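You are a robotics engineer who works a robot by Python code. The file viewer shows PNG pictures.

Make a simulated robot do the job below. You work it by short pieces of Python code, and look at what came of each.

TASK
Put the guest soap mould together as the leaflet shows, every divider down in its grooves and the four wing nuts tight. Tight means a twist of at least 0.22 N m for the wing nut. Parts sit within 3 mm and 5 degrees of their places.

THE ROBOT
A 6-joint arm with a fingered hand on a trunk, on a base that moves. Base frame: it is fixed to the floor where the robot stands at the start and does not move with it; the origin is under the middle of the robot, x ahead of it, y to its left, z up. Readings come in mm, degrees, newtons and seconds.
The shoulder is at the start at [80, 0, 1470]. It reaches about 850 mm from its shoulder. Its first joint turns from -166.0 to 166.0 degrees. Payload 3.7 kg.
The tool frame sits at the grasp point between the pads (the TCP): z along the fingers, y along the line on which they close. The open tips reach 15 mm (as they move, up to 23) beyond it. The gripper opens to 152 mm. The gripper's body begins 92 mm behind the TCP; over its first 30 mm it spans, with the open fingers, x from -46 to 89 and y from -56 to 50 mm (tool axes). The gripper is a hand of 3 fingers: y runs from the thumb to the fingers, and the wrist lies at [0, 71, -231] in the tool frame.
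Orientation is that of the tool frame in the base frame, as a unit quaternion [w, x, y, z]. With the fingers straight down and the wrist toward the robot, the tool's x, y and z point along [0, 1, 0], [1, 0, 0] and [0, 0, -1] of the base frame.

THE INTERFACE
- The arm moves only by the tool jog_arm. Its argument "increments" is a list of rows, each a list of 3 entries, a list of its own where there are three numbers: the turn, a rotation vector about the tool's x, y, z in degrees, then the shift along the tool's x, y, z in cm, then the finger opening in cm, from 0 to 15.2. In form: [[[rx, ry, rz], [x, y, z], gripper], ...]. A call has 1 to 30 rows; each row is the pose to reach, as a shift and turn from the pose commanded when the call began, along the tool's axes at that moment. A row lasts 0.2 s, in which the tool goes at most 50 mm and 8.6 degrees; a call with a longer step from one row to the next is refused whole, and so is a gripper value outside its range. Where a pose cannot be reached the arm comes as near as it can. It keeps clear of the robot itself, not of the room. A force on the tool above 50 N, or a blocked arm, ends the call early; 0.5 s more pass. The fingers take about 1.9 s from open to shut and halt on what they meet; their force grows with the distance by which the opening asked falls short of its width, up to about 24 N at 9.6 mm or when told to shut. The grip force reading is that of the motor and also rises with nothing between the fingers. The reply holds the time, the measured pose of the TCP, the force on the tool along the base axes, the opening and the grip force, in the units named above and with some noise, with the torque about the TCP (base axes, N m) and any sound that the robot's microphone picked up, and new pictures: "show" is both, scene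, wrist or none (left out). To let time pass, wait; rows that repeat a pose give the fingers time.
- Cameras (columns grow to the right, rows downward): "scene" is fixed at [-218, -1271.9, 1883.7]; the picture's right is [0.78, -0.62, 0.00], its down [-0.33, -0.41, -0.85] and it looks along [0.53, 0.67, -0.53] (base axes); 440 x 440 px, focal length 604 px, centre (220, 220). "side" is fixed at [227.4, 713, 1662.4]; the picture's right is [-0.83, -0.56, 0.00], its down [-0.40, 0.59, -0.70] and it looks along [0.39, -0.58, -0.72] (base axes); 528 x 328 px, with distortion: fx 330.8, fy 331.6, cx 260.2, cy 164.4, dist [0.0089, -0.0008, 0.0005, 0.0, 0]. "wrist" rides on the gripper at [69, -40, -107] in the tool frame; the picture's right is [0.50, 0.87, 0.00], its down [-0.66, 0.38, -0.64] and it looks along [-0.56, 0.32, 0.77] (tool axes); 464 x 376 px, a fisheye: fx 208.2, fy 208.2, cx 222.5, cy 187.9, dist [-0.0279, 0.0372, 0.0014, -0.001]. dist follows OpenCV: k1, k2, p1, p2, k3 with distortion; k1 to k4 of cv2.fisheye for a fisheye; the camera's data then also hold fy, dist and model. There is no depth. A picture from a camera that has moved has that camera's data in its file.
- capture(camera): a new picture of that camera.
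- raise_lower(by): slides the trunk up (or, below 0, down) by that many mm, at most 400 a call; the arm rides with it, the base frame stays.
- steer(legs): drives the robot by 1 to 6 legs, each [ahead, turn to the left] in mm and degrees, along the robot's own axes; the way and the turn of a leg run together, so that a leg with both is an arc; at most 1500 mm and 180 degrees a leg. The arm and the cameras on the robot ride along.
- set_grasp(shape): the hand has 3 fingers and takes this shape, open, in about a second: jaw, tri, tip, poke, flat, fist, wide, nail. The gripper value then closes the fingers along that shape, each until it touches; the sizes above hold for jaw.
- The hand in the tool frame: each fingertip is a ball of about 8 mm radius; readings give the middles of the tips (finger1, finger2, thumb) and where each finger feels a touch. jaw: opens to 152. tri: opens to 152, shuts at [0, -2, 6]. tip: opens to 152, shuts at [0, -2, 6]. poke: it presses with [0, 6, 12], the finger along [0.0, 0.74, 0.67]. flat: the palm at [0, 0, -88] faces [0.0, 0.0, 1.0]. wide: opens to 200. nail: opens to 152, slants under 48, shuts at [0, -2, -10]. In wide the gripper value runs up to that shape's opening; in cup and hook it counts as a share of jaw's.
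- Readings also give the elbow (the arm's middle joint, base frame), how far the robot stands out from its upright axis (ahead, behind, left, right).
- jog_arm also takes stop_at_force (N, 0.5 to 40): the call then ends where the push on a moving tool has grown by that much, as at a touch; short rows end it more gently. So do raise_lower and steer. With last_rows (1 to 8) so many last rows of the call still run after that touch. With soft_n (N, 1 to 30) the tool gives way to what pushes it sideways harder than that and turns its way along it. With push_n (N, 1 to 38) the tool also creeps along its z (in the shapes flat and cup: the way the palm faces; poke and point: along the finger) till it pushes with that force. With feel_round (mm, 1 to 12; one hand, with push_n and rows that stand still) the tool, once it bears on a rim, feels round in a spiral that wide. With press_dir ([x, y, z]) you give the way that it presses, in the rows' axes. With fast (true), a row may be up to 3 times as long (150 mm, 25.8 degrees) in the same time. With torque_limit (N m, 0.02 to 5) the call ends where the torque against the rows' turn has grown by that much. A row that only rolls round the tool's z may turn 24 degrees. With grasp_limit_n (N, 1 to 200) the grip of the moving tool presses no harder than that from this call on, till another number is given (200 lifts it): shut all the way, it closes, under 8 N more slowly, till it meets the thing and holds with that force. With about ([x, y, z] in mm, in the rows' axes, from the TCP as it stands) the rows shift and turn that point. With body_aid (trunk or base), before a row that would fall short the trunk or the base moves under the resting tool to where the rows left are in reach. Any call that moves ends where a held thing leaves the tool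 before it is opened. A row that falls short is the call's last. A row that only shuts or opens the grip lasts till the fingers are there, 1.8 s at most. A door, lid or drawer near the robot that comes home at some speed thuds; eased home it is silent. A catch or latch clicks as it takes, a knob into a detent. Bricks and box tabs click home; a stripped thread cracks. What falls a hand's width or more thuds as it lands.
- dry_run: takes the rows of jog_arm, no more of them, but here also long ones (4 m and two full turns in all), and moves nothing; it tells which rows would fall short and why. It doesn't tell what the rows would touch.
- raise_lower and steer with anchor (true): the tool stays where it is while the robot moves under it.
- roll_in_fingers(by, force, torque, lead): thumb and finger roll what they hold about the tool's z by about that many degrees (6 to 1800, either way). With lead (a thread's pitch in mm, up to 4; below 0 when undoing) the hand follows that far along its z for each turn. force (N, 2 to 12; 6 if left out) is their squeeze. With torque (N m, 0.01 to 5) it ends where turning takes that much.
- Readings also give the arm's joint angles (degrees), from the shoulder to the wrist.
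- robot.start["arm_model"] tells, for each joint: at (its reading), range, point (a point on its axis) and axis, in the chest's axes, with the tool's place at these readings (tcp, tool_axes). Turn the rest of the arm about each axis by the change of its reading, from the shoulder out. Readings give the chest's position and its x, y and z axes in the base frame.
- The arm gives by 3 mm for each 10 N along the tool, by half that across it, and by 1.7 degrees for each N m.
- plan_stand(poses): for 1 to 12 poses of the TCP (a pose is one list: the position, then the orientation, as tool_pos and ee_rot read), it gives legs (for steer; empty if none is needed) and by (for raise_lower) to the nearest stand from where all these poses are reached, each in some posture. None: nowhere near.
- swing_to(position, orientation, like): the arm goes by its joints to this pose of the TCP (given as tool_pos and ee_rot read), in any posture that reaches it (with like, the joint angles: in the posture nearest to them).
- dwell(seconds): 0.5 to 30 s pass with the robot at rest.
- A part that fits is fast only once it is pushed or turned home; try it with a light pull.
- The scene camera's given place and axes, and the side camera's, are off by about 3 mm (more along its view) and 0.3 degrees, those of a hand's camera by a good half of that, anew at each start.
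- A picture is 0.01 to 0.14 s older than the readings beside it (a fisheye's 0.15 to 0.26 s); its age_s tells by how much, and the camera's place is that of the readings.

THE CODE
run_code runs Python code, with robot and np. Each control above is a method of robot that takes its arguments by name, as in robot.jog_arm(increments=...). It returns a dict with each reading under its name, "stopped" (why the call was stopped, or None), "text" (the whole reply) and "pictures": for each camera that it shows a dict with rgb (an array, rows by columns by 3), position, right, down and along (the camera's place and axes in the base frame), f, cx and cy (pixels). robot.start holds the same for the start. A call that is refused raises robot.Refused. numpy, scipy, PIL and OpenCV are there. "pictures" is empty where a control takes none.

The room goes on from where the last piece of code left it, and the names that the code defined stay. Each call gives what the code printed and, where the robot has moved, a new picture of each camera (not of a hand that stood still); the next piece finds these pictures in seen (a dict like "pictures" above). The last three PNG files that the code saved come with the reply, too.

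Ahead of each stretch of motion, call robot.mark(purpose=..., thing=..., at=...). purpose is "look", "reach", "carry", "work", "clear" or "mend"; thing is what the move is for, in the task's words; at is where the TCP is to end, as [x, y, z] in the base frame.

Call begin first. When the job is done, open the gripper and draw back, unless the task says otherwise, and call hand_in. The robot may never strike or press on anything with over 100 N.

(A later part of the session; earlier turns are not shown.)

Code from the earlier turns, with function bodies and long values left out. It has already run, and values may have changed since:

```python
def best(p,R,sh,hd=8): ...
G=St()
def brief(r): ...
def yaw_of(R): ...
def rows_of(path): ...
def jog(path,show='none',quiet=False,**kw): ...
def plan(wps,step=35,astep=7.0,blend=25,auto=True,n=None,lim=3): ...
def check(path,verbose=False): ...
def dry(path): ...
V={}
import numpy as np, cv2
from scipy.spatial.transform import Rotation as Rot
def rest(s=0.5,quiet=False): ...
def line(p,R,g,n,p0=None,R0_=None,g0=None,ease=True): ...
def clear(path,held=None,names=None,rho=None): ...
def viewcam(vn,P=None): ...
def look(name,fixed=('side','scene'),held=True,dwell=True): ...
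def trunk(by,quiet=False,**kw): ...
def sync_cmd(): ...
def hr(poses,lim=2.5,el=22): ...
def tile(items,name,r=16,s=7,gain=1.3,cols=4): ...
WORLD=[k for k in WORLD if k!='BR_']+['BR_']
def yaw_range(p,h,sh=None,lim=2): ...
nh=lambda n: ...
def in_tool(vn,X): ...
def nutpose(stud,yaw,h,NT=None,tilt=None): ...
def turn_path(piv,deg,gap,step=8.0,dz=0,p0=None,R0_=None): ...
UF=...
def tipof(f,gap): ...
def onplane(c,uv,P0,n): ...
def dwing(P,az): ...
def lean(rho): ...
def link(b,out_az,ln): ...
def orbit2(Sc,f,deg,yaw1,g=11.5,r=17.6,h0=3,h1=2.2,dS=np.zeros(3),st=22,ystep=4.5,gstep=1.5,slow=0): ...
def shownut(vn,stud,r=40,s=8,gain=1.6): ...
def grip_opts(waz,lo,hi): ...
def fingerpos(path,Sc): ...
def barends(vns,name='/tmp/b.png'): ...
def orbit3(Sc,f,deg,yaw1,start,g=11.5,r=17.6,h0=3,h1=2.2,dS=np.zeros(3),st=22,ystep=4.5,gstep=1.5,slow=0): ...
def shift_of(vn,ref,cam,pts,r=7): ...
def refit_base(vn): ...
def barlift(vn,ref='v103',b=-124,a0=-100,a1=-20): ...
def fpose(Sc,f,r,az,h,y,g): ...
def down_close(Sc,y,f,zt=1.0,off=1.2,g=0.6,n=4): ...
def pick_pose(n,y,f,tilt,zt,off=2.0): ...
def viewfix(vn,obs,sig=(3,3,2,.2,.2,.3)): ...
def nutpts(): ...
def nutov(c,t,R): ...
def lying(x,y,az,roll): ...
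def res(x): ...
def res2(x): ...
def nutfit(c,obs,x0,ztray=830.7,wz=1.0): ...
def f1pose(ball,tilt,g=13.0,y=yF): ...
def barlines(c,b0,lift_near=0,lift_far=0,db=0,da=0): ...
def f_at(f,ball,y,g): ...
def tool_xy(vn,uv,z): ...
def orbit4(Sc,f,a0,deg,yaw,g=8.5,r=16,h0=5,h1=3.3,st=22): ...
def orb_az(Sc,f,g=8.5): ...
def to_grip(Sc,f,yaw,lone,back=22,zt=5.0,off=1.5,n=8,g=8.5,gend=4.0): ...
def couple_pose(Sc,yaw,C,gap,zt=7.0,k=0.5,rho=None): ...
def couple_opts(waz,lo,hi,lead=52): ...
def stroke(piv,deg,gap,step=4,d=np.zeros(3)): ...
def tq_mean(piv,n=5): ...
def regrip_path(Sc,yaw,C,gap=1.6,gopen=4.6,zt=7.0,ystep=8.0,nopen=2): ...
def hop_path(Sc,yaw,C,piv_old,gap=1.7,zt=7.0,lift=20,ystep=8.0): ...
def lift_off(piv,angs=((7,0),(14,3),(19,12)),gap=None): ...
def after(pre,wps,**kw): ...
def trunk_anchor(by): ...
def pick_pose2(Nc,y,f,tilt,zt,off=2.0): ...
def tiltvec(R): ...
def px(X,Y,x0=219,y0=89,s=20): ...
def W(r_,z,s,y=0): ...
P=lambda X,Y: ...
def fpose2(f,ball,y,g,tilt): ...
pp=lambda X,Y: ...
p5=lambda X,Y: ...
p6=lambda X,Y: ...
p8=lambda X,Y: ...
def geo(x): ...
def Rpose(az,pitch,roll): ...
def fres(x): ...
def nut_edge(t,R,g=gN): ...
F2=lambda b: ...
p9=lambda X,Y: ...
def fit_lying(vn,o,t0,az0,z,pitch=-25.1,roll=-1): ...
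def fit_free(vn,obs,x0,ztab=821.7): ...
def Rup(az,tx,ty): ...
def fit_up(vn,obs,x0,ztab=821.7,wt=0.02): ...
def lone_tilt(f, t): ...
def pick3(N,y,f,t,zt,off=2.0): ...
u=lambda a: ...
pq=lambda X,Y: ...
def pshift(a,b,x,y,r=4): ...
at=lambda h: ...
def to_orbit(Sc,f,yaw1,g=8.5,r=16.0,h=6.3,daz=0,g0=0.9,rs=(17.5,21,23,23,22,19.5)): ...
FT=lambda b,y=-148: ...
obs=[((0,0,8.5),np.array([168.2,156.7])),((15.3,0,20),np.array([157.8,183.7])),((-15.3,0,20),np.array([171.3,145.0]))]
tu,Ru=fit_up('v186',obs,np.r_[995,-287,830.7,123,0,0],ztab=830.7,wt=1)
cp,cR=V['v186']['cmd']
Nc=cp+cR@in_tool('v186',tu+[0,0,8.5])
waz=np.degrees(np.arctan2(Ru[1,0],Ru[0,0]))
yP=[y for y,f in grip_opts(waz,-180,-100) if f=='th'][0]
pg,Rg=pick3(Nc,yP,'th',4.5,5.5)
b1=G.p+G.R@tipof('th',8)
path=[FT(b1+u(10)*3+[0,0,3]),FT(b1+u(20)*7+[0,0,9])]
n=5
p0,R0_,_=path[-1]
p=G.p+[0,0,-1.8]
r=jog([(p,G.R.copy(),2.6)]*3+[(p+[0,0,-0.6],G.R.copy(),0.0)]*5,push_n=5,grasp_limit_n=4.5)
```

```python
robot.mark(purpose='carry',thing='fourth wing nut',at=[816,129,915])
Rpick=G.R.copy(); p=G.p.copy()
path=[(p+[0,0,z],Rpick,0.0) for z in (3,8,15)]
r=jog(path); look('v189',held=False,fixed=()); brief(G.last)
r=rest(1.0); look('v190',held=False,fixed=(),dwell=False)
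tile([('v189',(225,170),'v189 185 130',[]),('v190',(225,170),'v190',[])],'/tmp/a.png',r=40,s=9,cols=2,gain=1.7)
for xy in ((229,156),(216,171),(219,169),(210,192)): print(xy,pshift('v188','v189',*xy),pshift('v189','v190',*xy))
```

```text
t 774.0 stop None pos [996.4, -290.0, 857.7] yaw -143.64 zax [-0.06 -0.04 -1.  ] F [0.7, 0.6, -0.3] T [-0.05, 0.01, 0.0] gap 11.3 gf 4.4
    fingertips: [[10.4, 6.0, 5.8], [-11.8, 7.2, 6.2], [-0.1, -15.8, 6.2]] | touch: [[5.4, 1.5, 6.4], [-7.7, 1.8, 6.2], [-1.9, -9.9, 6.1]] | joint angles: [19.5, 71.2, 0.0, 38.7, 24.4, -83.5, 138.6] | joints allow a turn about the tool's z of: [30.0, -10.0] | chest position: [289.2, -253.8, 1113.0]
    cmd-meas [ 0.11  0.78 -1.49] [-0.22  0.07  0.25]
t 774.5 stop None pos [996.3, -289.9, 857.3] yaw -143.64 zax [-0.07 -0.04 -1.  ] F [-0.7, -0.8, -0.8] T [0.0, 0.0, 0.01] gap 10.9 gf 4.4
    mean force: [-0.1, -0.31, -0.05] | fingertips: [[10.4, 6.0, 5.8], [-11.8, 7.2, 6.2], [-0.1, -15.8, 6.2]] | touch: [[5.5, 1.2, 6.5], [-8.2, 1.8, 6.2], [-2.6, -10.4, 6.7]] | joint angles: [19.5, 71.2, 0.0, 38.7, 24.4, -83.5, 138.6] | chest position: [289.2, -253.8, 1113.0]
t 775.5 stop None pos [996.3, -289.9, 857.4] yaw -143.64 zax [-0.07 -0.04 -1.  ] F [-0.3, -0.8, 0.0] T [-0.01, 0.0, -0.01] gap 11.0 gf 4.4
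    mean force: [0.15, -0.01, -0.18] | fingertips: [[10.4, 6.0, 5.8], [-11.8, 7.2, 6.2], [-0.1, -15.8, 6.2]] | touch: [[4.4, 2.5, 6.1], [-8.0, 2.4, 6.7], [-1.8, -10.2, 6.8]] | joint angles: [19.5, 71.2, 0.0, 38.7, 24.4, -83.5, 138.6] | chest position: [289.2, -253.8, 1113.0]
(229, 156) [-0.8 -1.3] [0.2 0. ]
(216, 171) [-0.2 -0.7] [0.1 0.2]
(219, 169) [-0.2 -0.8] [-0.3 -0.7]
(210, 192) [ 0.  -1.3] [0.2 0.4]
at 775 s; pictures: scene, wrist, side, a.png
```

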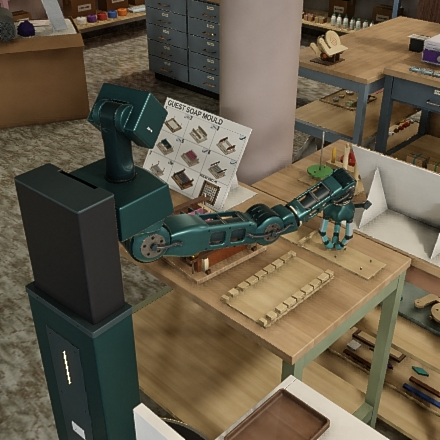

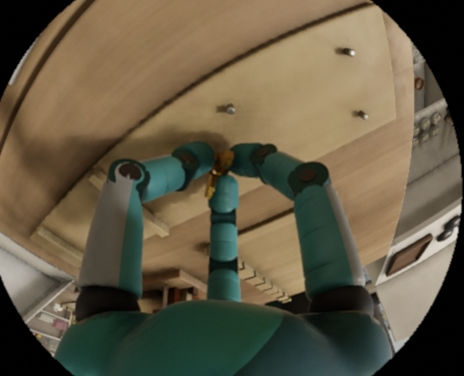

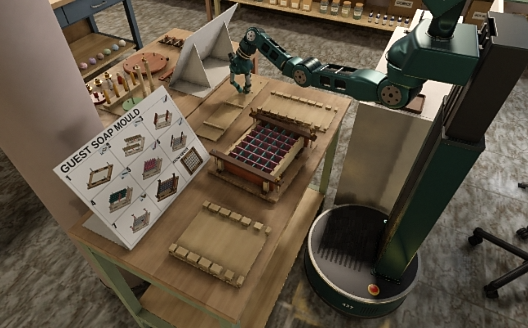

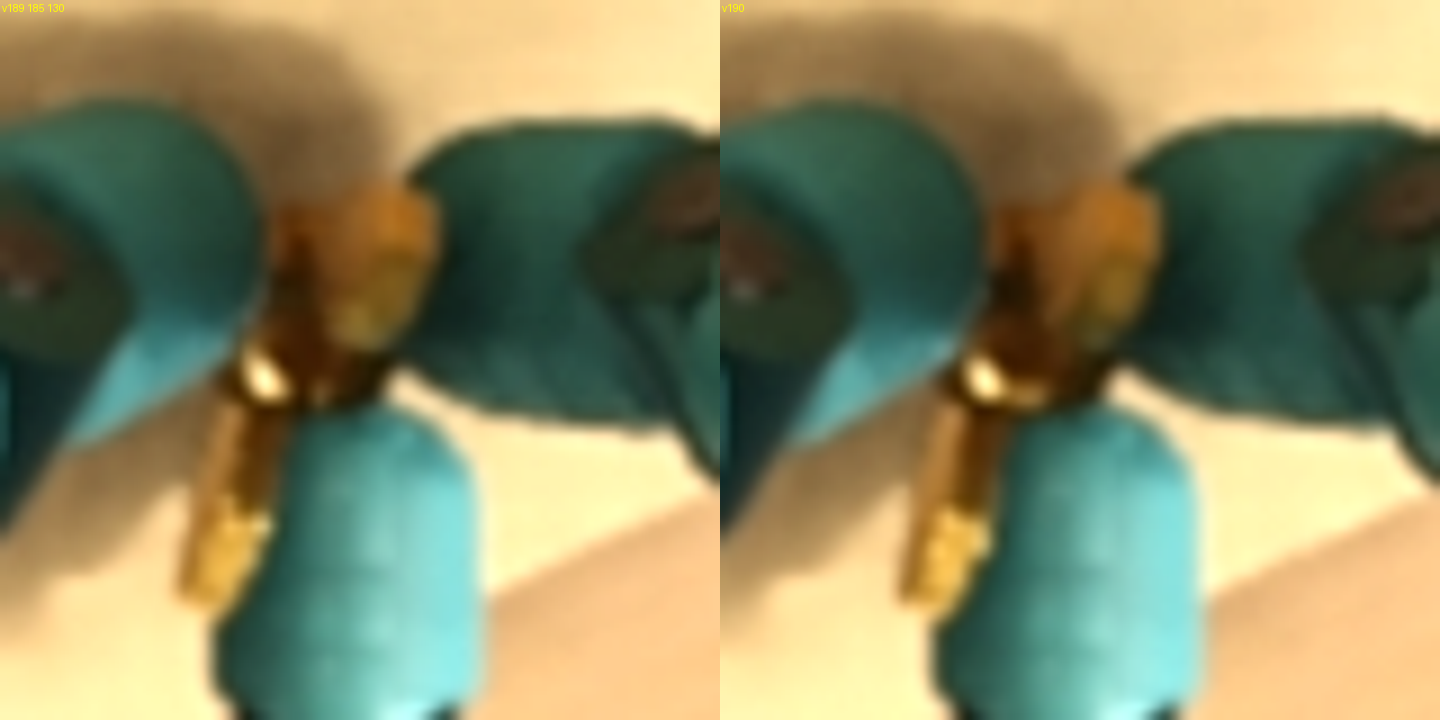

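```python
ax=Rpick.T@np.array([0,0,-1.]); top=tool_xy('v190',(218.7,168.6),6.8); NT=top+8.7*ax; TIL5=Rot.align_vectors([[0,0,1.]],[ax])[0].as_matrix(); print(ax,top,NT)
for h in (1180,1200,1220,1240,1260,1280,1300):
    s=np.r_[G.sh[:2],h]; ok=[]
    for yy in range(0,-150,-2):
        rs=[best(*nutpose('SFL',yy,hh,NT,TIL5),s,G.hd) for hh in (-10,13)]
        if all(q is not None and m>2.5 and q[2]>20 for m,q in rs): ok.append(yy)
        elif ok: break
    print(h,(ok[0],ok[-1]) if ok else None)
```

```text
[ 0.   -0.08  1.  ] [-0.68 -2.22  6.8 ] [-0.68 -2.9  15.47]
1180 (-56, -128)
1200 (-50, -128)
1220 (-40, -128)
1240 (-34, -128)
1260 (-38, -128)
1280 (-42, -130)
1300 (-48, -130)
at 775 s; pictures: none, as the robot has not moved
```

```python
by=132
sv=(G.p.copy(),G.sh.copy()); G.p=G.p+[0,0,by]; G.sh=G.sh+[0,0,by]
ph,Rh=nutpose('SFL',-46,13,NT,TIL5); tv=tiltvec(Rh); t0=tiltvec(G.R)
path=plan([(np.array([905,-60,975.]),-104,0.0,t0*0.6+tv*0.4),(ph+[10,-14,16],-52,0.0,tv),(ph,-46,0.0,tv)],step=40,auto=False,blend=60)
clear(path); m=check(path,True); G.p,G.sh=sv
if m>2:
    r=trunk(by,quiet=True); print(r['stopped'],r['fingertips'],r['touch'])
    t=robot.dry_run(increments=rows_of(path))['text']; print(t[:80])
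    if not r['stopped'] and t.startswith('every'):
        r=jog(path); look('v191',held=False,fixed=()); brief(G.last); shownut('v191','SFL')
```

```text
149:table/h 147:table/h 142:stud/h 118:BR_/h 101:stud/h 91:stud/h 90:stud/h 88:leaflet/h 64:leaflet/h 52:leaflet/h 51:leaflet/h 59:leaflet/h 45:stud/h 27:stud/h 17:stud/h 11:stud/h
[ 989. -271.  987.] -140 tilt 4 0.0 [ 18.  69.  44.  25. -87. 138.]
[ 975. -234.  985.] -134 tilt 4 0.0 [ 15.  65.  53.  27. -92. 138.]
[ 960. -198.  983.] -128 tilt 4 0.0 [ 12.  62.  59.  28. -96. 137.]
[ 946. -162.  981.] -121 tilt 4 0.0 [  9.  60.  63.  30. -99. 136.]
[ 931. -125.  979.] -115 tilt 3 0.0 [   5.   58.   66.   31. -101.  134.]
[916. -89. 976.] -109 tilt 3 0.0 [   2.   57.   68.   33. -103.  133.]
[903. -58. 974.] -102 tilt 3 0.0 [  -2.   57.   68.   34. -105.  130.]
[892. -31. 971.] -95 tilt 3 0.0 [  -4.   57.   68.   36. -106.  127.]
[881.  -6. 968.] -88 tilt 3 0.0 [  -7.   57.   66.   37. -107.  123.]
[871.  17. 965.] -81 tilt 3 0.0 [  -9.   58.   64.   38. -108.  119.]
[861.  40. 962.] -74 tilt 3 0.0 [ -12.   58.   61.   39. -109.  114.]
[851.  63. 959.] -67 tilt 4 0.0 [ -15.   60.   58.   39. -110.  110.]
[840.  86. 956.] -60 tilt 4 0.0 [ -17.   61.   53.   39. -110.  104.]
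[830. 108. 951.] -54 tilt 4 0.0 [ -20.   64.   48.   38. -110.   99.]
[822. 123. 943.] -48 tilt 4 0.0 [ -22.   65.   42.   37. -109.   94.]
[818. 128. 937.] -46 tilt 4 0.0 [ -22.   66.   40.   37. -108.   91.]
rows 16 min margin 5.2
None [[10.4, 6.0, 5.8], [-12.1, 7.1, 6.3], [-0.1, -15.8, 6.2]] [[5.5, 0.8, 5.3], [-7.6, 1.4, 7.2], [-1.7, -9.7, 5.6]]
every row is in reach
fingertips at the last pose, as now bent (base frame): [[8
t 781.4 stop None pos [816.0, 127.4, 937.9] yaw -46.01 zax [ 0.06 -0.06 -1.  ] F [0.5, -0.1, -0.4] T [0.03, 0.02, -0.01] gap 10.3 gf 4.6
    fingertips: [[10.4, 6.0, 5.8], [-10.9, 6.5, 7.0], [-0.1, -15.8, 6.2]] | touch: [[5.7, 1.0, 6.8], [-7.1, 2.1, 7.7], [-1.9, -10.0, 6.8]] | joint angles: [-22.6, 65.1, 0.0, 41.4, 37.2, -109.0, 91.7] | joints allow a turn about the tool's z of: [80.0, -10.0] | chest position: [288.6, -253.8, 1243.9]
    cmd-meas [ 1.77  1.   -1.11] [-0.05  0.02  0.01]
t 781.9 stop None pos [816.0, 127.2, 937.9] yaw -46.16 zax [ 0.06 -0.06 -1.  ] F [-0.3, -0.7, -0.6] T [0.0, -0.01, -0.02] gap 9.7 gf 4.3
    mean force: [0.39, 0.1, 0.15] | fingertips: [[10.4, 6.0, 5.8], [-12.3, 6.8, 7.1], [-0.1, -15.8, 6.2]] | touch: [[5.3, 2.6, 6.2], [-7.9, 1.6, 6.3], [-2.6, -9.7, 7.9]] | joint angles: [-22.6, 65.0, 0.0, 41.5, 37.3, -109.0, 91.8] | chest position: [288.6, -253.8, 1243.9]
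scores [2650, 2649, 2648, 2648, 2647, 2643]
n 678 median |r| 0.39 
stud in tool [ 0.23 -2.05 27.7 ] [219.97 151.74]
at 782 s; pictures: scene, wrist, side, a.png
```

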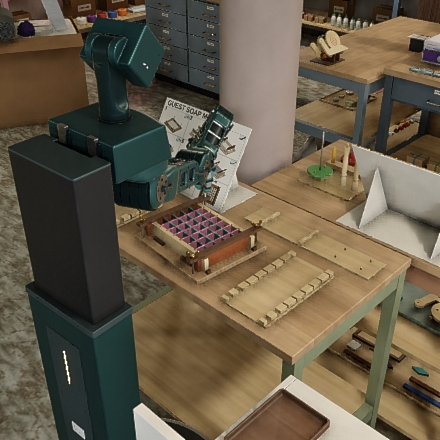

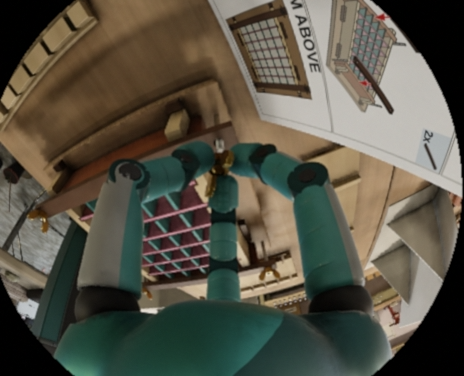

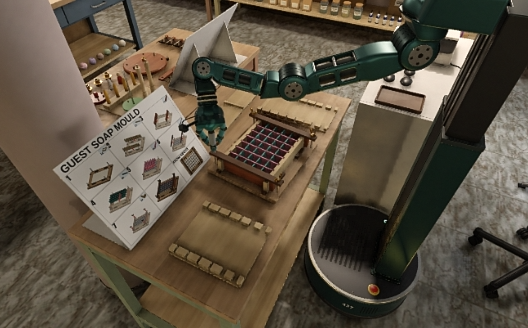

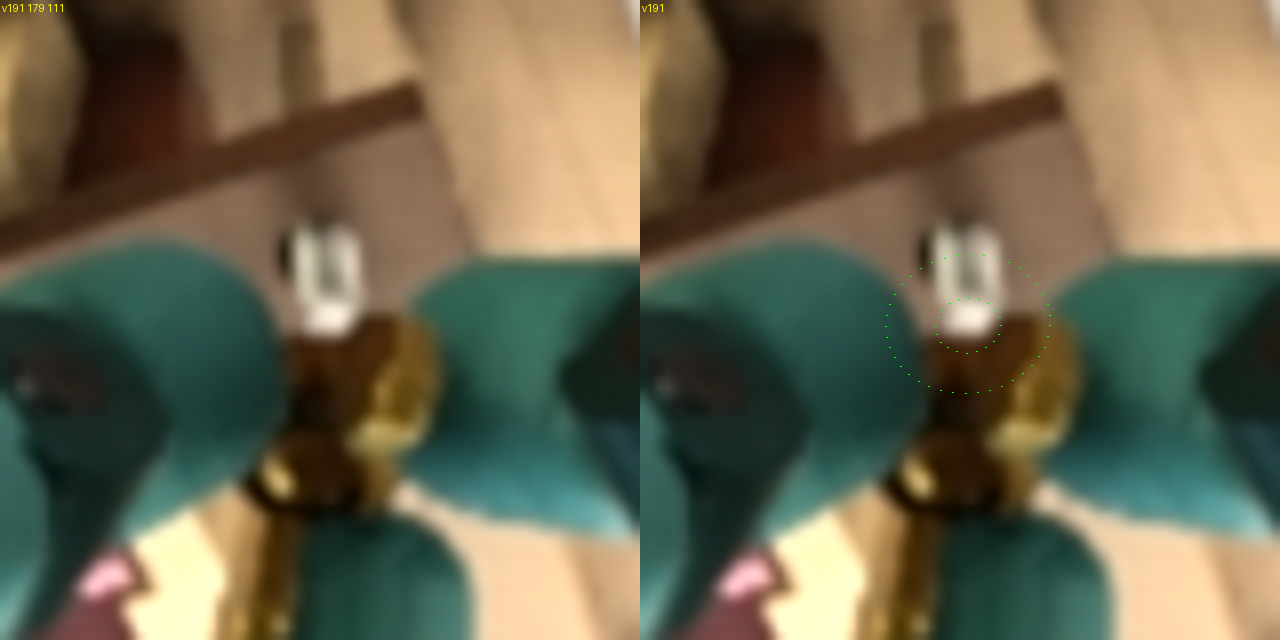

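```python
top=tool_xy('v191',(218.75,168.7),6.8); NT=top+8.7*ax
st_=tool_xy('v191',(220.1,151.0),28.0); print(NT,st_)
Sc=G.p+G.R@st_; print('Sc',Sc)
R=G.R.copy(); at=lambda h:(Sc+[0,0,h]-R@NT,R,0.0)
print(at(12)[0]-G.p)
path=[at(h) for h in (9,5,2,0,-2,-4,-6,-8,-9.3)]
if check(path)>2:
    r=jog(path,stop_at_force=3)
    if r['stopped']: print(sync_cmd())
    print('h',(G.p+G.R@NT-Sc).round(1))
    look('v192',held=False,fixed=()); brief(G.last); shownut('v192','SFL')
```

```text
[-0.73 -2.83 15.47] [ 0.68 -2.2  28.  ]
Sc [818.26 128.87 908.71]
[ 2.13 -0.18 -0.44]
rows 9 min margin 7.8
t 783.9 stop stopped in row 8: the force on the tool changed by as much as was asked; the commanded pose now lies on the row's line, as far along as the tool got pos [818.7, 129.0, 922.8] yaw -46.16 zax [ 0.06 -0.06 -1.  ] F [-0.3, 0.4, 0.5] T [0.06, 0.02, -0.01] gap 11.4 gf 4.6
    fingertips: [[10.4, 6.0, 5.8], [-11.7, 6.3, 6.2], [-0.6, -15.2, 5.5]] | touch: [[5.7, 0.5, 6.5], [-9.3, 1.3, 6.1], [-1.9, -9.8, 5.5]] | joint angles: [-22.5, 65.6, 0.0, 37.3, 36.6, -106.2, 89.4] | joints allow a turn about the tool's z of: [80.0, -10.0] | chest position: [288.4, -253.9, 1243.9] | stopped in row 8: the force on the tool changed by as much as was asked; the commanded pose now lies on the row's line, as far along as the tool got
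    cmd-meas [0. 0. 0.] [0. 0. 0.]
(array([ 1.32, -1.06,  0.05]), array([-0.12,  0.14,  0.15]))
h [ 0.1 -0.3 -1.5]
t 784.4 stop None pos [818.7, 128.9, 922.9] yaw -46.16 zax [ 0.06 -0.06 -1.  ] F [-0.5, 0.0, 1.3] T [0.01, 0.04, -0.01] gap 10.5 gf 4.2
    mean force: [-0.17, -0.22, 1.35] | fingertips: [[10.4, 6.0, 5.8], [-10.9, 6.2, 6.1], [-0.6, -15.2, 5.5]] | touch: [[4.9, 2.6, 5.5], [-7.6, 2.2, 6.3], [-2.3, -10.4, 6.3]] | joint angles: [-22.5, 65.6, 0.0, 37.2, 36.6, -106.1, 89.4] | chest position: [288.4, -254.0, 1243.9]
scores [2656, 2647, 2635, 2626, 2610, 2512]
n 685 median |r| 0.41 
stud in tool [-2.21 -2.65 13.5 ] [217.21 164.38]
at 784 s; pictures: scene, wrist, side, a.png
```

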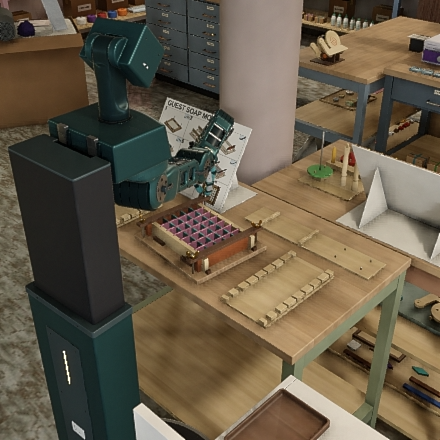

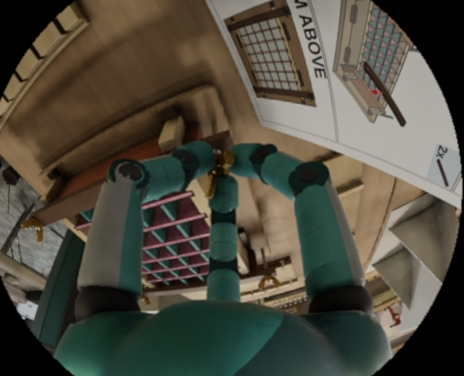

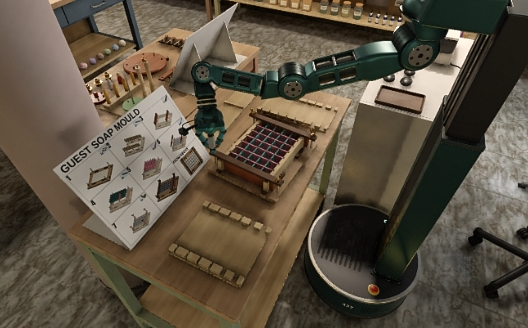

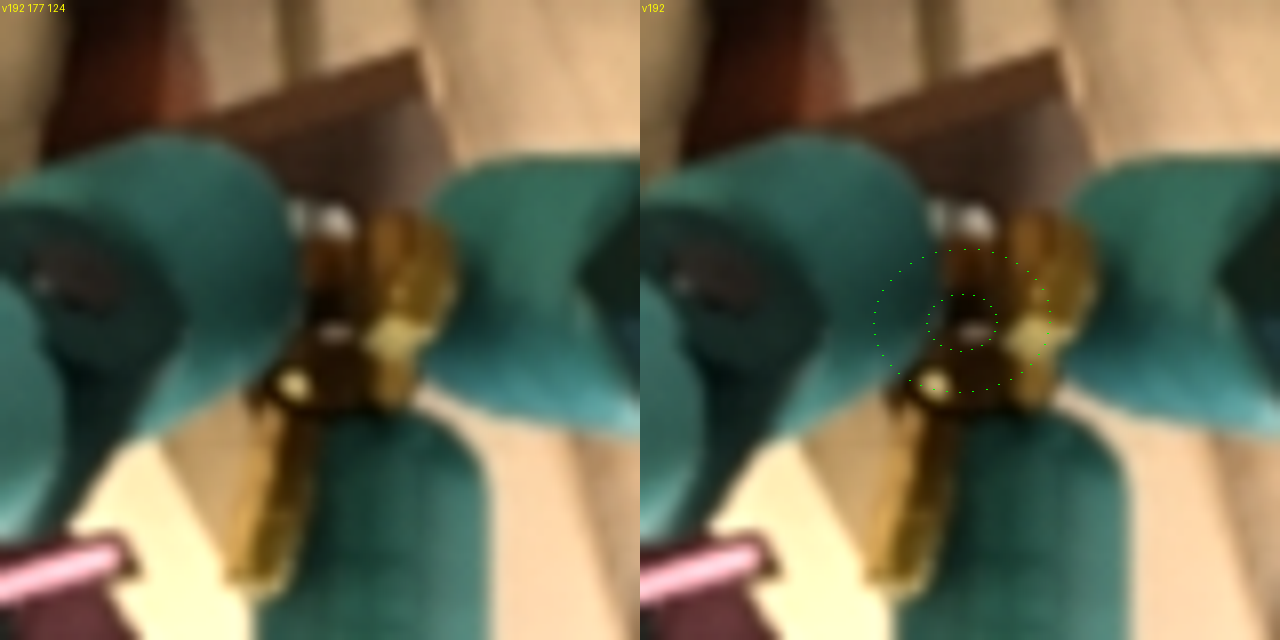

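```python
import inspect
look('v193',held=False,fixed=())
shownut('v193','SFL') if 'SFL' in globals().get('WORLD',[]) else None
print(WORLD)
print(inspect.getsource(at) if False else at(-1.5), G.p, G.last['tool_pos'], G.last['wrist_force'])
```

```text
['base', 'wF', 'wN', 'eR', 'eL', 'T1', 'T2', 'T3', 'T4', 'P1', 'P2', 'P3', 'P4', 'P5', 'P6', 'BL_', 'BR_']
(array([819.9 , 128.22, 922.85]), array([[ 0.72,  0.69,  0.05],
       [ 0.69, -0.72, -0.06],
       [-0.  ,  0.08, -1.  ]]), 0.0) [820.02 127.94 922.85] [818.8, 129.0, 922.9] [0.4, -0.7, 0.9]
at 785 s; pictures: scene, wrist, side
```

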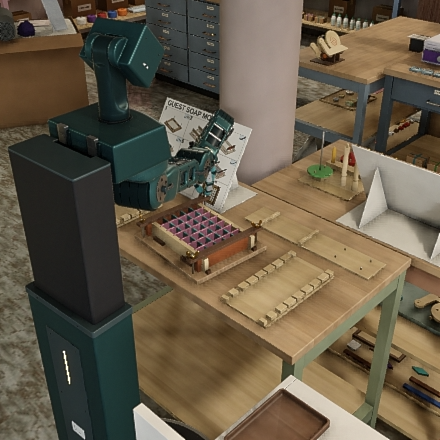

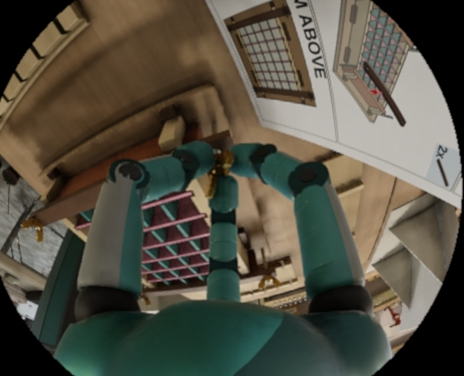

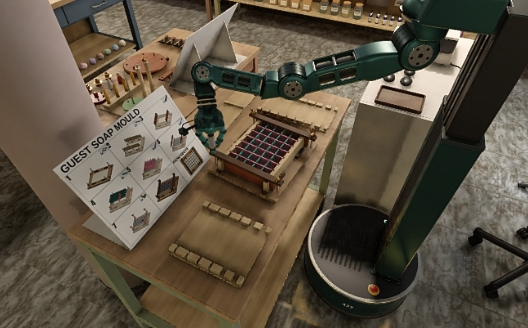

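```python
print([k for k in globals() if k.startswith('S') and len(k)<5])
try:
    shownut('v193','SFL')
except Exception as e:
    import traceback; traceback.print_exc()
```

```text
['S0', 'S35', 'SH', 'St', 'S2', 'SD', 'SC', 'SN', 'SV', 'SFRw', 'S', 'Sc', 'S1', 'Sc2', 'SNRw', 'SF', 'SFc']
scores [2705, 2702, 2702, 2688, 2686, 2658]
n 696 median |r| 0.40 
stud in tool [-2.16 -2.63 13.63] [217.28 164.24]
at 785 s; pictures: a.png
```

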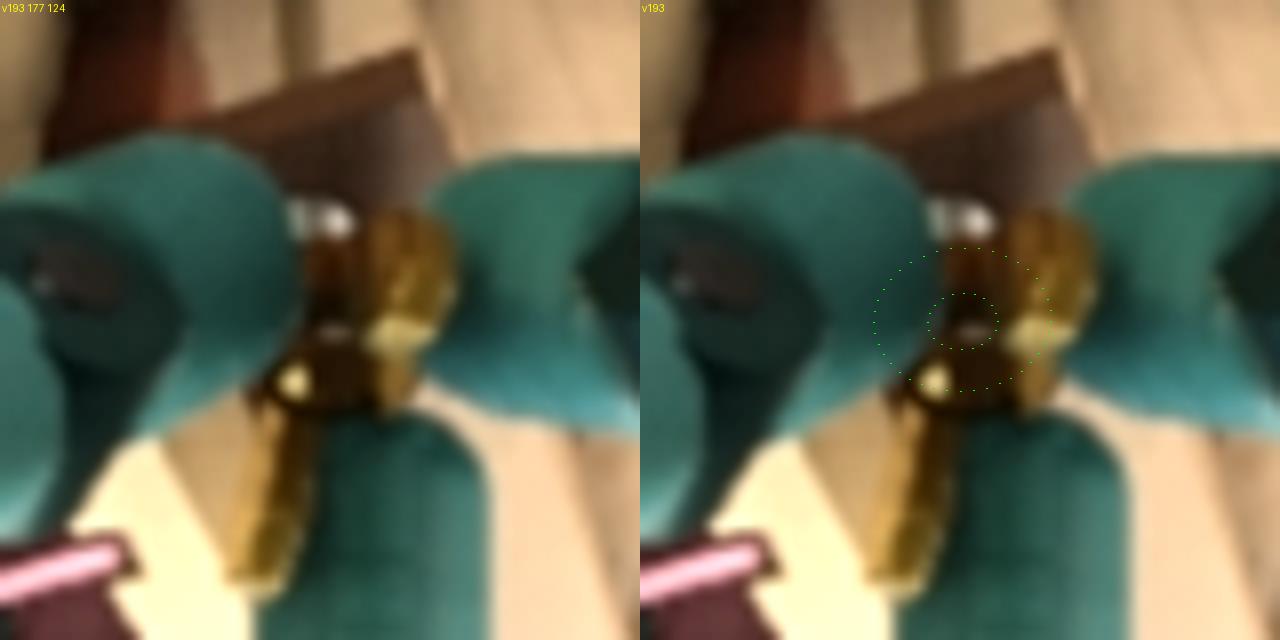

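```python
robot.mark(purpose='carry',thing='fourth wing nut',at=[817.7,128.2,915])
R=G.R.copy()
d=R@np.array([-1.3,-0.15,0]); d[2]=0; print(d)
Sc=Sc+d
p_end=at(-9.3)[0]
path=[(G.p+d+[0,0,0.4],R,0.0),(G.p+d+[0,0,0.4],R,0.0)]
r=jog(path)
path=line(np.r_[G.p[:2],p_end[2]],R,0.0,7)
print(path[-1][0],p_end)
r=jog(path,stop_at_force=1.5)
if r['stopped']: sync_cmd()
print('h',(G.p+G.R@NT-Sc))
look('v194',held=False,fixed=()); shownut('v194','SFL'); print(G.last['wrist_force'])
```

```text
[-1.04 -0.8   0.  ]
t 785.8 stop None pos [819.1, 128.3, 923.6] yaw -46.16 zax [ 0.06 -0.06 -1.  ] F [-0.7, -0.6, -0.1] T [0.01, -0.01, 0.0] gap 10.5 gf 4.9
    fingertips: [[10.4, 6.0, 5.8], [-11.9, 6.9, 7.5], [-0.6, -15.2, 5.5]] | touch: [[4.6, 1.3, 6.6], [-9.1, 1.7, 7.3], [-2.4, -10.3, 6.0]] | joint angles: [-22.4, 64.9, 0.0, 38.8, 36.7, -106.8, 89.9] | joints allow a turn about the tool's z of: [80.0, -10.0] | chest position: [288.5, -253.9, 1243.9]
    cmd-meas [-0.12 -1.16 -0.35] [-0.12  0.14  0.15]
[818.98 127.14 915.05] [818.86 127.43 915.05]
t 787.6 stop None pos [818.3, 126.5, 915.8] yaw -46.16 zax [ 0.06 -0.06 -1.  ] F [-1.2, -0.9, 0.0] T [0.0, 0.0, -0.01] gap 9.8 gf 4.8
    fingertips: [[8.7, 4.9, 5.4], [-10.0, 6.1, 6.3], [0.0, -14.3, 5.8]] | touch: [[3.5, 2.2, 7.7], [-7.0, 2.6, 6.9], [-1.5, -10.2, 6.1]] | joint angles: [-22.4, 64.9, 0.0, 37.0, 36.4, -105.5, 88.8] | joints allow a turn about the tool's z of: [80.0, -10.0] | chest position: [288.4, -254.0, 1243.9]
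    cmd-meas [ 0.68  0.64 -0.75] [-0.12  0.14  0.15]
h [ 0.12 -0.29 -9.3 ]
scores [2842, 2829, 2826, 2819, 2814, 2797]
n 698 median |r| 0.38 
stud in tool [-0.71 -2.16  5.94] [218.72 169.42]
[-1.3, -0.9, -0.7]
at 788 s; pictures: scene, wrist, side, a.png
```

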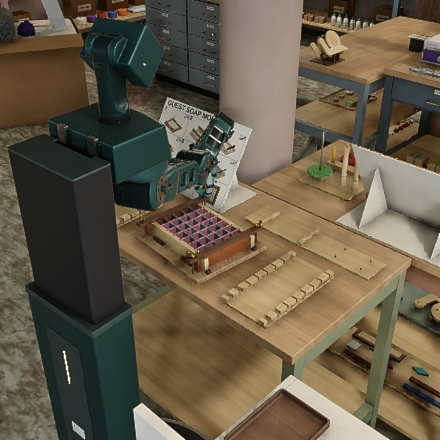

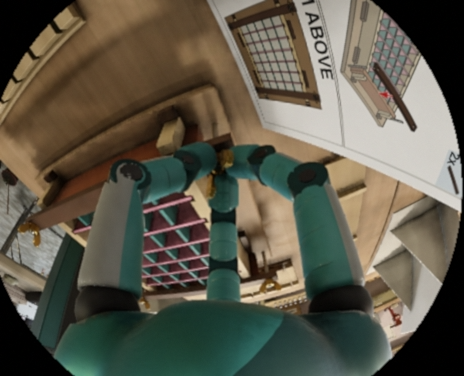

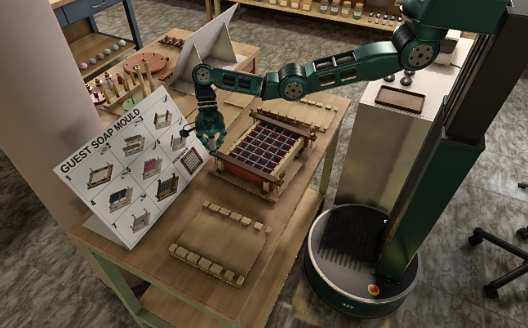

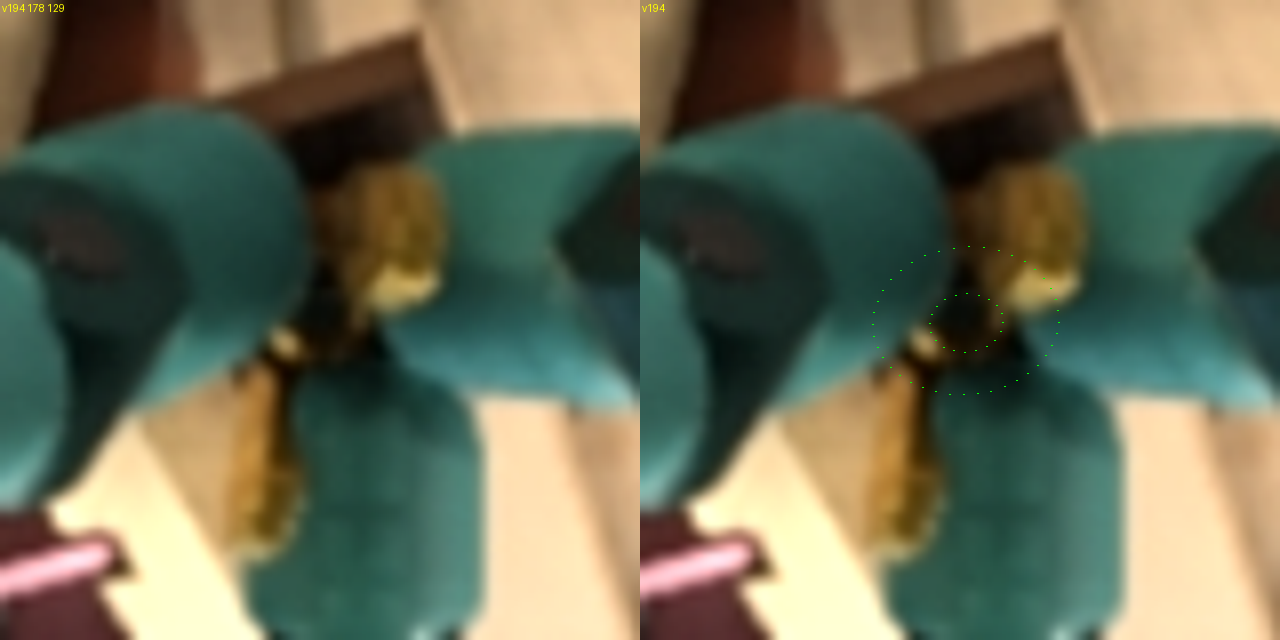

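```python
piv=np.array([-0.7,-2.2,6.0])
Sc=G.p+G.R@np.array([-0.71,-2.16,5.94]); print('Sc',Sc)
pth=turn_path(piv,-70,0.0); check(pth); clear(pth)
print(yaw_range(Sc,G.sh[2]))
for f in UF:
    for yaw in (-60,-80,-100,-110,-120):
        o=orbit4(Sc,f,0,360,yaw,h0=5,h1=2.4,st=45)
        print(f,yaw,end=' '); check(o)
        sv=(G.p,G.R,G.gap); G.p,G.R,G.gap=o[-1]; clear(o); G.p,G.R,G.gap=sv
```

```text
Sc [817.3  127.86 908.96]
rows 10 min margin 10.8
-8:stud/h -8:stud/h -8:stud/h -8:stud/h -8:stud/h -8:stud/h -8:stud/h -8:stud/h -8:stud/h -8:stud/h
(-129, -43)
f1 -60 rows 8 min margin 3.5
0:stud/h 3:stud/h 3:stud/h 3:stud/h 1:stud/h 0:stud/h -1:stud/h 0:stud/h
f1 -80 rows 8 min margin 13.8
0:stud/h 2:stud/h 3:stud/h 3:stud/h 1:stud/h 0:stud/h 0:stud/h 0:stud/h
f1 -100 rows 8 min margin 22.8
0:stud/h 2:stud/h 2:stud/h 2:stud/h 1:stud/h 0:stud/h 0:stud/h 0:stud/h
f1 -110 rows 8 min margin 14.9
0:stud/h 2:stud/h 2:stud/h 2:stud/h 1:stud/h 0:stud/h 0:stud/h 0:stud/h
f1 -120 rows 8 min margin 6.1
1:stud/h 2:stud/h 2:stud/h 2:stud/h 1:stud/h 0:stud/h 0:stud/h 0:stud/h
f2 -60 rows 8 min margin -99.0
-9:leaflet/h -2:leaflet/h 1:stud/h 0:stud/h 0:stud/h 0:leaflet/h -8:leaflet/h -10:leaflet/h
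f2 -80 rows 8 min margin -99.0
-10:leaflet/h -8:leaflet/h 0:leaflet/h 0:stud/h 0:stud/h -6:leaflet/h -10:leaflet/h -10:leaflet/h
f2 -100 rows 8 min margin 24.9
-9:leaflet/h -3:leaflet/h 2:stud/h 0:stud/h -1:stud/h -3:leaflet/h -9:leaflet/h -11:leaflet/h
f2 -110 rows 8 min margin 25.5
-12:leaflet/h -4:leaflet/h 2:stud/h 0:stud/h -1:stud/h -1:leaflet/h -11:leaflet/h -14:leaflet/h
f2 -120 rows 8 min margin 15.6
-11:leaflet/h -3:leaflet/h 2:stud/h 0:stud/h -1:stud/h -1:stud/h -10:leaflet/h -13:leaflet/h
th -60 rows 8 min margin 6.0
3:stud/h 5:stud/h 4:stud/h 1:stud/h -1:stud/h -2:stud/h -1:stud/h 1:stud/h
th -80 rows 8 min margin 10.6
3:stud/h 5:stud/h 4:stud/h 2:stud/h 0:stud/h -2:stud/h -1:stud/h 1:stud/h
th -100 rows 8 min margin 15.5
2:stud/h 5:stud/h 4:stud/h 2:stud/h 0:stud/h -2:stud/h -2:stud/h 0:stud/h
th -110 rows 8 min margin 17.5
2:stud/h 4:stud/h 4:stud/h 3:stud/h 0:stud/h -1:stud/h -2:stud/h 0:stud/h
th -120 rows 8 min margin 10.1
1:stud/h 4:stud/h 4:stud/h 3:stud/h 0:stud/h -1:stud/h -2:stud/h 0:stud/h
at 788 s; pictures: none, as the robot has not moved
```

```python
robot.mark(purpose='work',thing='fourth wing nut',at=[float(x) for x in G.p.round(0)])
pth=turn_path(piv,-68,0.0)
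assert check(pth)>2
r=jog(pth,push_n=3,torque_limit=0.15)
print(sync_cmd())
look('v195',held=False,fixed=('side','scene')); shownut('v195','SFL'); print(G.last['wrist_force'],G.p,yaw_of(G.R))
o=orbit4(Sc,'f1',0,360,-105,h0=5,h1=2.4,st=45)
sv=(G.p,G.R,G.gap); G.p,G.R,G.gap=o[-1]; clear(o,names=[]); G.p,G.R,G.gap=sv
```

```text
rows 10 min margin 10.8
t 790.6 stop None pos [817.6, 124.9, 914.9] yaw -113.90 zax [-0.03 -0.06 -1.  ] F [-2.1, -2.3, 2.4] T [0.0, 0.0, 0.07] gap 10.3 gf 4.2
    fingertips: [[8.7, 4.9, 5.4], [-10.0, 6.1, 6.3], [0.0, -14.3, 5.8]] | touch: [[4.1, 2.1, 5.6], [-9.0, 3.3, 6.4], [-1.4, -9.8, 6.5]] | joint angles: [-24.7, 50.6, 0.0, 68.1, 17.2, -87.0, 154.0] | joints allow a turn about the tool's z of: [20.0, -60.0] | chest position: [288.5, -254.2, 1243.1]
    cmd-meas [0. 0. 0.] [0. 0. 0.]
(array([ 0.09,  0.78, -1.7 ]), array([-0.42, -0.11, -0.09]))
scores [2468, 2468, 2468, 2468, 2467, 2467]
n 619 median |r| 0.30 
stud in tool [-0.62 -1.57  5.63] [219.58 169.95]
[-1.8, -2.2, 3.0] [817.69 125.68 913.2 ] -114.0044536175185
0:stud/h 2:stud/h 2:stud/h 2:stud/h 1:stud/h 0:stud/h 0:stud/h 0:stud/h
at 791 s; pictures: scene, wrist, side, a.png
```

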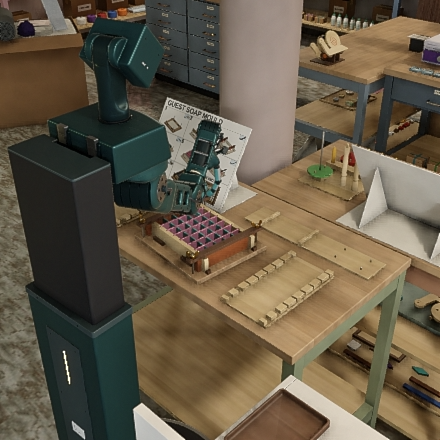

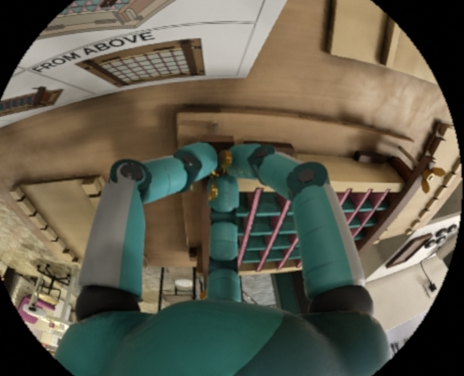

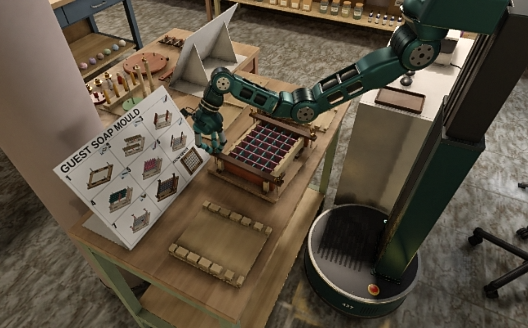

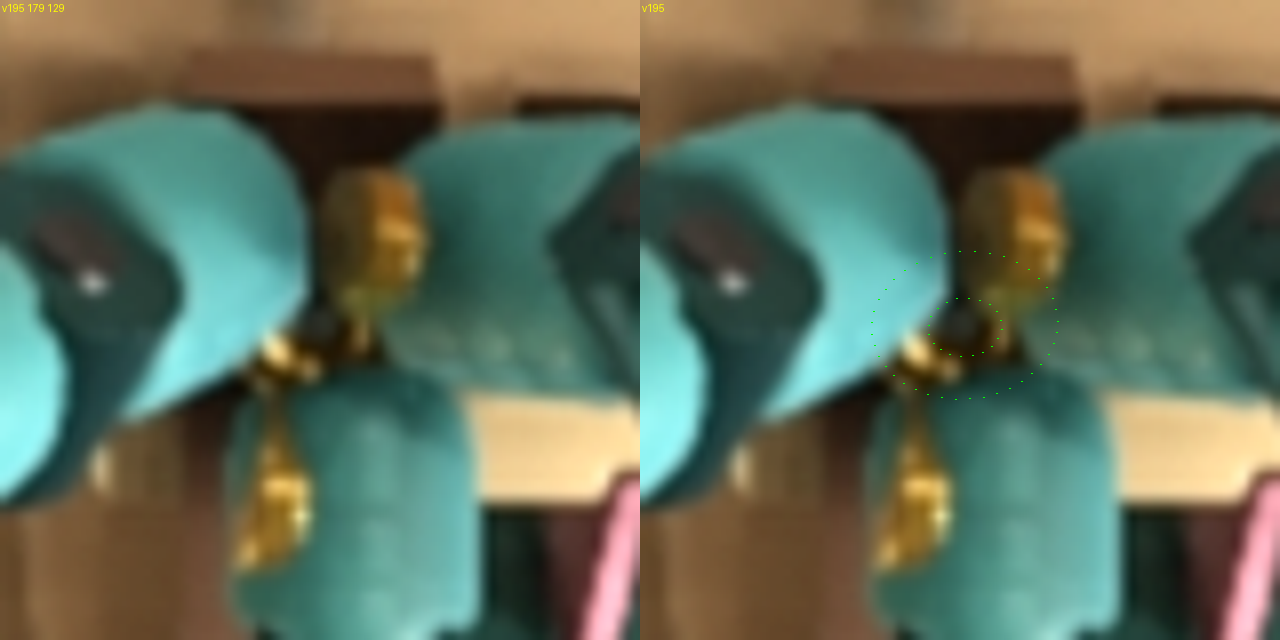

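```python
F=np.array([-2,-2.25,2.8])
Sc=G.p+F*[0.15,0.15,0.3]+G.R@np.array([-0.62,-1.57,5.63]); print('Sc',Sc)
f='f1'; yawO=-106
pre=to_orbit(Sc,f,yawO,daz=-35)
check(pre); clear(pre); fingerpos(pre,Sc); dry(pre)
```

```text
Sc [817.28 126.62 908.3 ]
rows 7 min margin 17.5
-5:stud/h 4:BL_/h 6:BL_/h 8:BL_/h 10:BL_/h 9:stud/h 6:stud/h
2.3 ['f1 r18 az-57 h-1', 'f2 r21 az-178 h-1', 'th r20 az72 h-3']
3.7 ['f1 r21 az-63 h2', 'f2 r33 az-179 h2', 'th r27 az83 h-0']
5.1 ['f1 r22 az-69 h4', 'f2 r46 az179 h4', 'th r37 az91 h3']
6.5 ['f1 r22 az-75 h6', 'f2 r60 az177 h6', 'th r48 az98 h6']
7.9 ['f1 r21 az-82 h6', 'f2 r75 az176 h6', 'th r61 az102 h6']
8.5 ['f1 r18 az-88 h6', 'f2 r83 az175 h6', 'th r69 az106 h6']
8.5 ['f1 r15 az-96 h6', 'f2 r86 az174 h6', 'th r74 az108 h6']
every row is in reach
fingertips at the last pose, as now bent (base frame): [[788.0, 141.0, 915.0], [769.0, 145.0, 914.0], [784.0, 162.0, 914.0]]
at 791 s; pictures: scene, wrist, side
```

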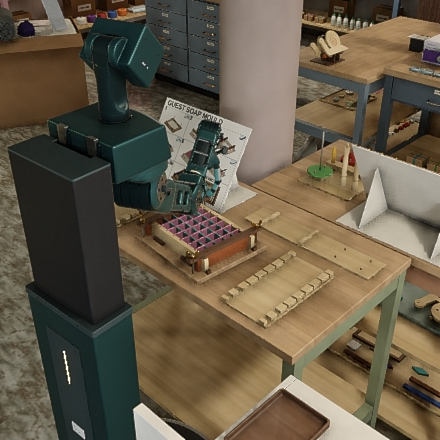

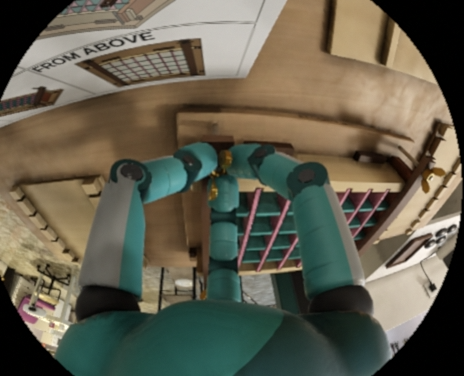

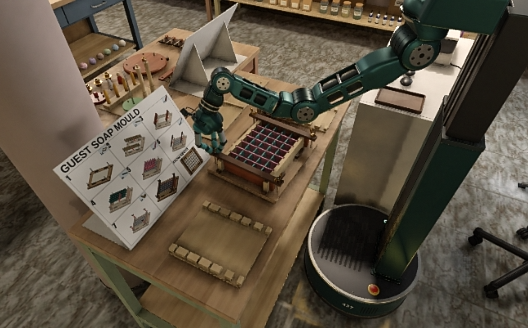

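```python
robot.mark(purpose='work',thing='fourth wing nut',at=[float(x) for x in pre[-1][0].round(0)])
r=jog(pre)
a0=orb_az(Sc,f)[0]; print(orb_az(Sc,f))
o=orbit4(Sc,f,a0,638,yawO,h0=6.3,h1=4.7)
assert check(o)>2; dry(o)
r=jog(o,stop_at_force=6)
if r['stopped']: sync_cmd()
print(orb_az(Sc,f))
look('v196',held=False,fixed=('side','scene')); shownut('v196','SFL'); print(G.last['mean force'])
```

```text
t 793.1 stop None pos [780.3, 146.5, 920.6] yaw -105.98 zax [ 0.  0. -1.] F [-0.4, 0.6, 0.0] T [0.01, -0.03, -0.05] gap 82.8 gf 0.1
    fingertips: [[43.0, 24.1, 6.0], [-43.3, 25.0, 5.8], [-0.8, -50.3, 5.9]] | joint angles: [-27.5, 45.8, 0.0, 78.8, 21.7, -90.0, 151.7] | joints allow a turn about the tool's z of: [20.0, -80.0] | chest position: [288.8, -254.0, 1244.7]
    cmd-meas [0.32 1.63 0.  ] [-0.1   0.13 -0.02]
(np.float64(-91.56135889076077), np.float64(15.999999999999986), np.float64(6.2999999999999545))
rows 29 min margin 18.3
every row is in reach
fingertips at the last pose, as now bent (base frame): [[831.0, 126.0, 913.0], [749.0, 149.0, 913.0], [811.0, 210.0, 913.0]]
t 795.4 stop stopped in row 8: the force on the tool changed by as much as was asked; the commanded pose now lies on the row's line, as far along as the tool got pos [769.0, 173.6, 919.6] yaw -106.68 zax [-0. -0. -1.] F [0.0, -0.1, -0.6] T [0.03, -0.02, -0.01] gap 84.0 gf 0.0
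    fingertips: [[43.0, 24.1, 6.0], [-44.0, 25.1, 6.2], [-0.1, -51.0, 6.1]] | joint angles: [-30.7, 47.4, 0.0, 75.2, 19.3, -87.3, 154.1] | joints allow a turn about the tool's z of: [20.0, -80.0] | chest position: [288.8, -254.2, 1244.7] | stopped in row 8: the force on the tool changed by as much as was asked; the commanded pose now lies on the row's line, as far along as the tool got
    cmd-meas [0. 0. 0.] [0. 0. 0.]
(np.float64(144.89058167522145), np.float64(15.14403788587458), np.float64(5.219928090985263))
scores [3095, 3078, 3074, 3073, 3069, 3059]
n 706 median |r| 0.29 
stud in tool [59.22 31.42  9.66] [313.36 121.25]
[-0.22, -0.27, -0.18]
at 796 s; pictures: scene, wrist, side, a.png
```

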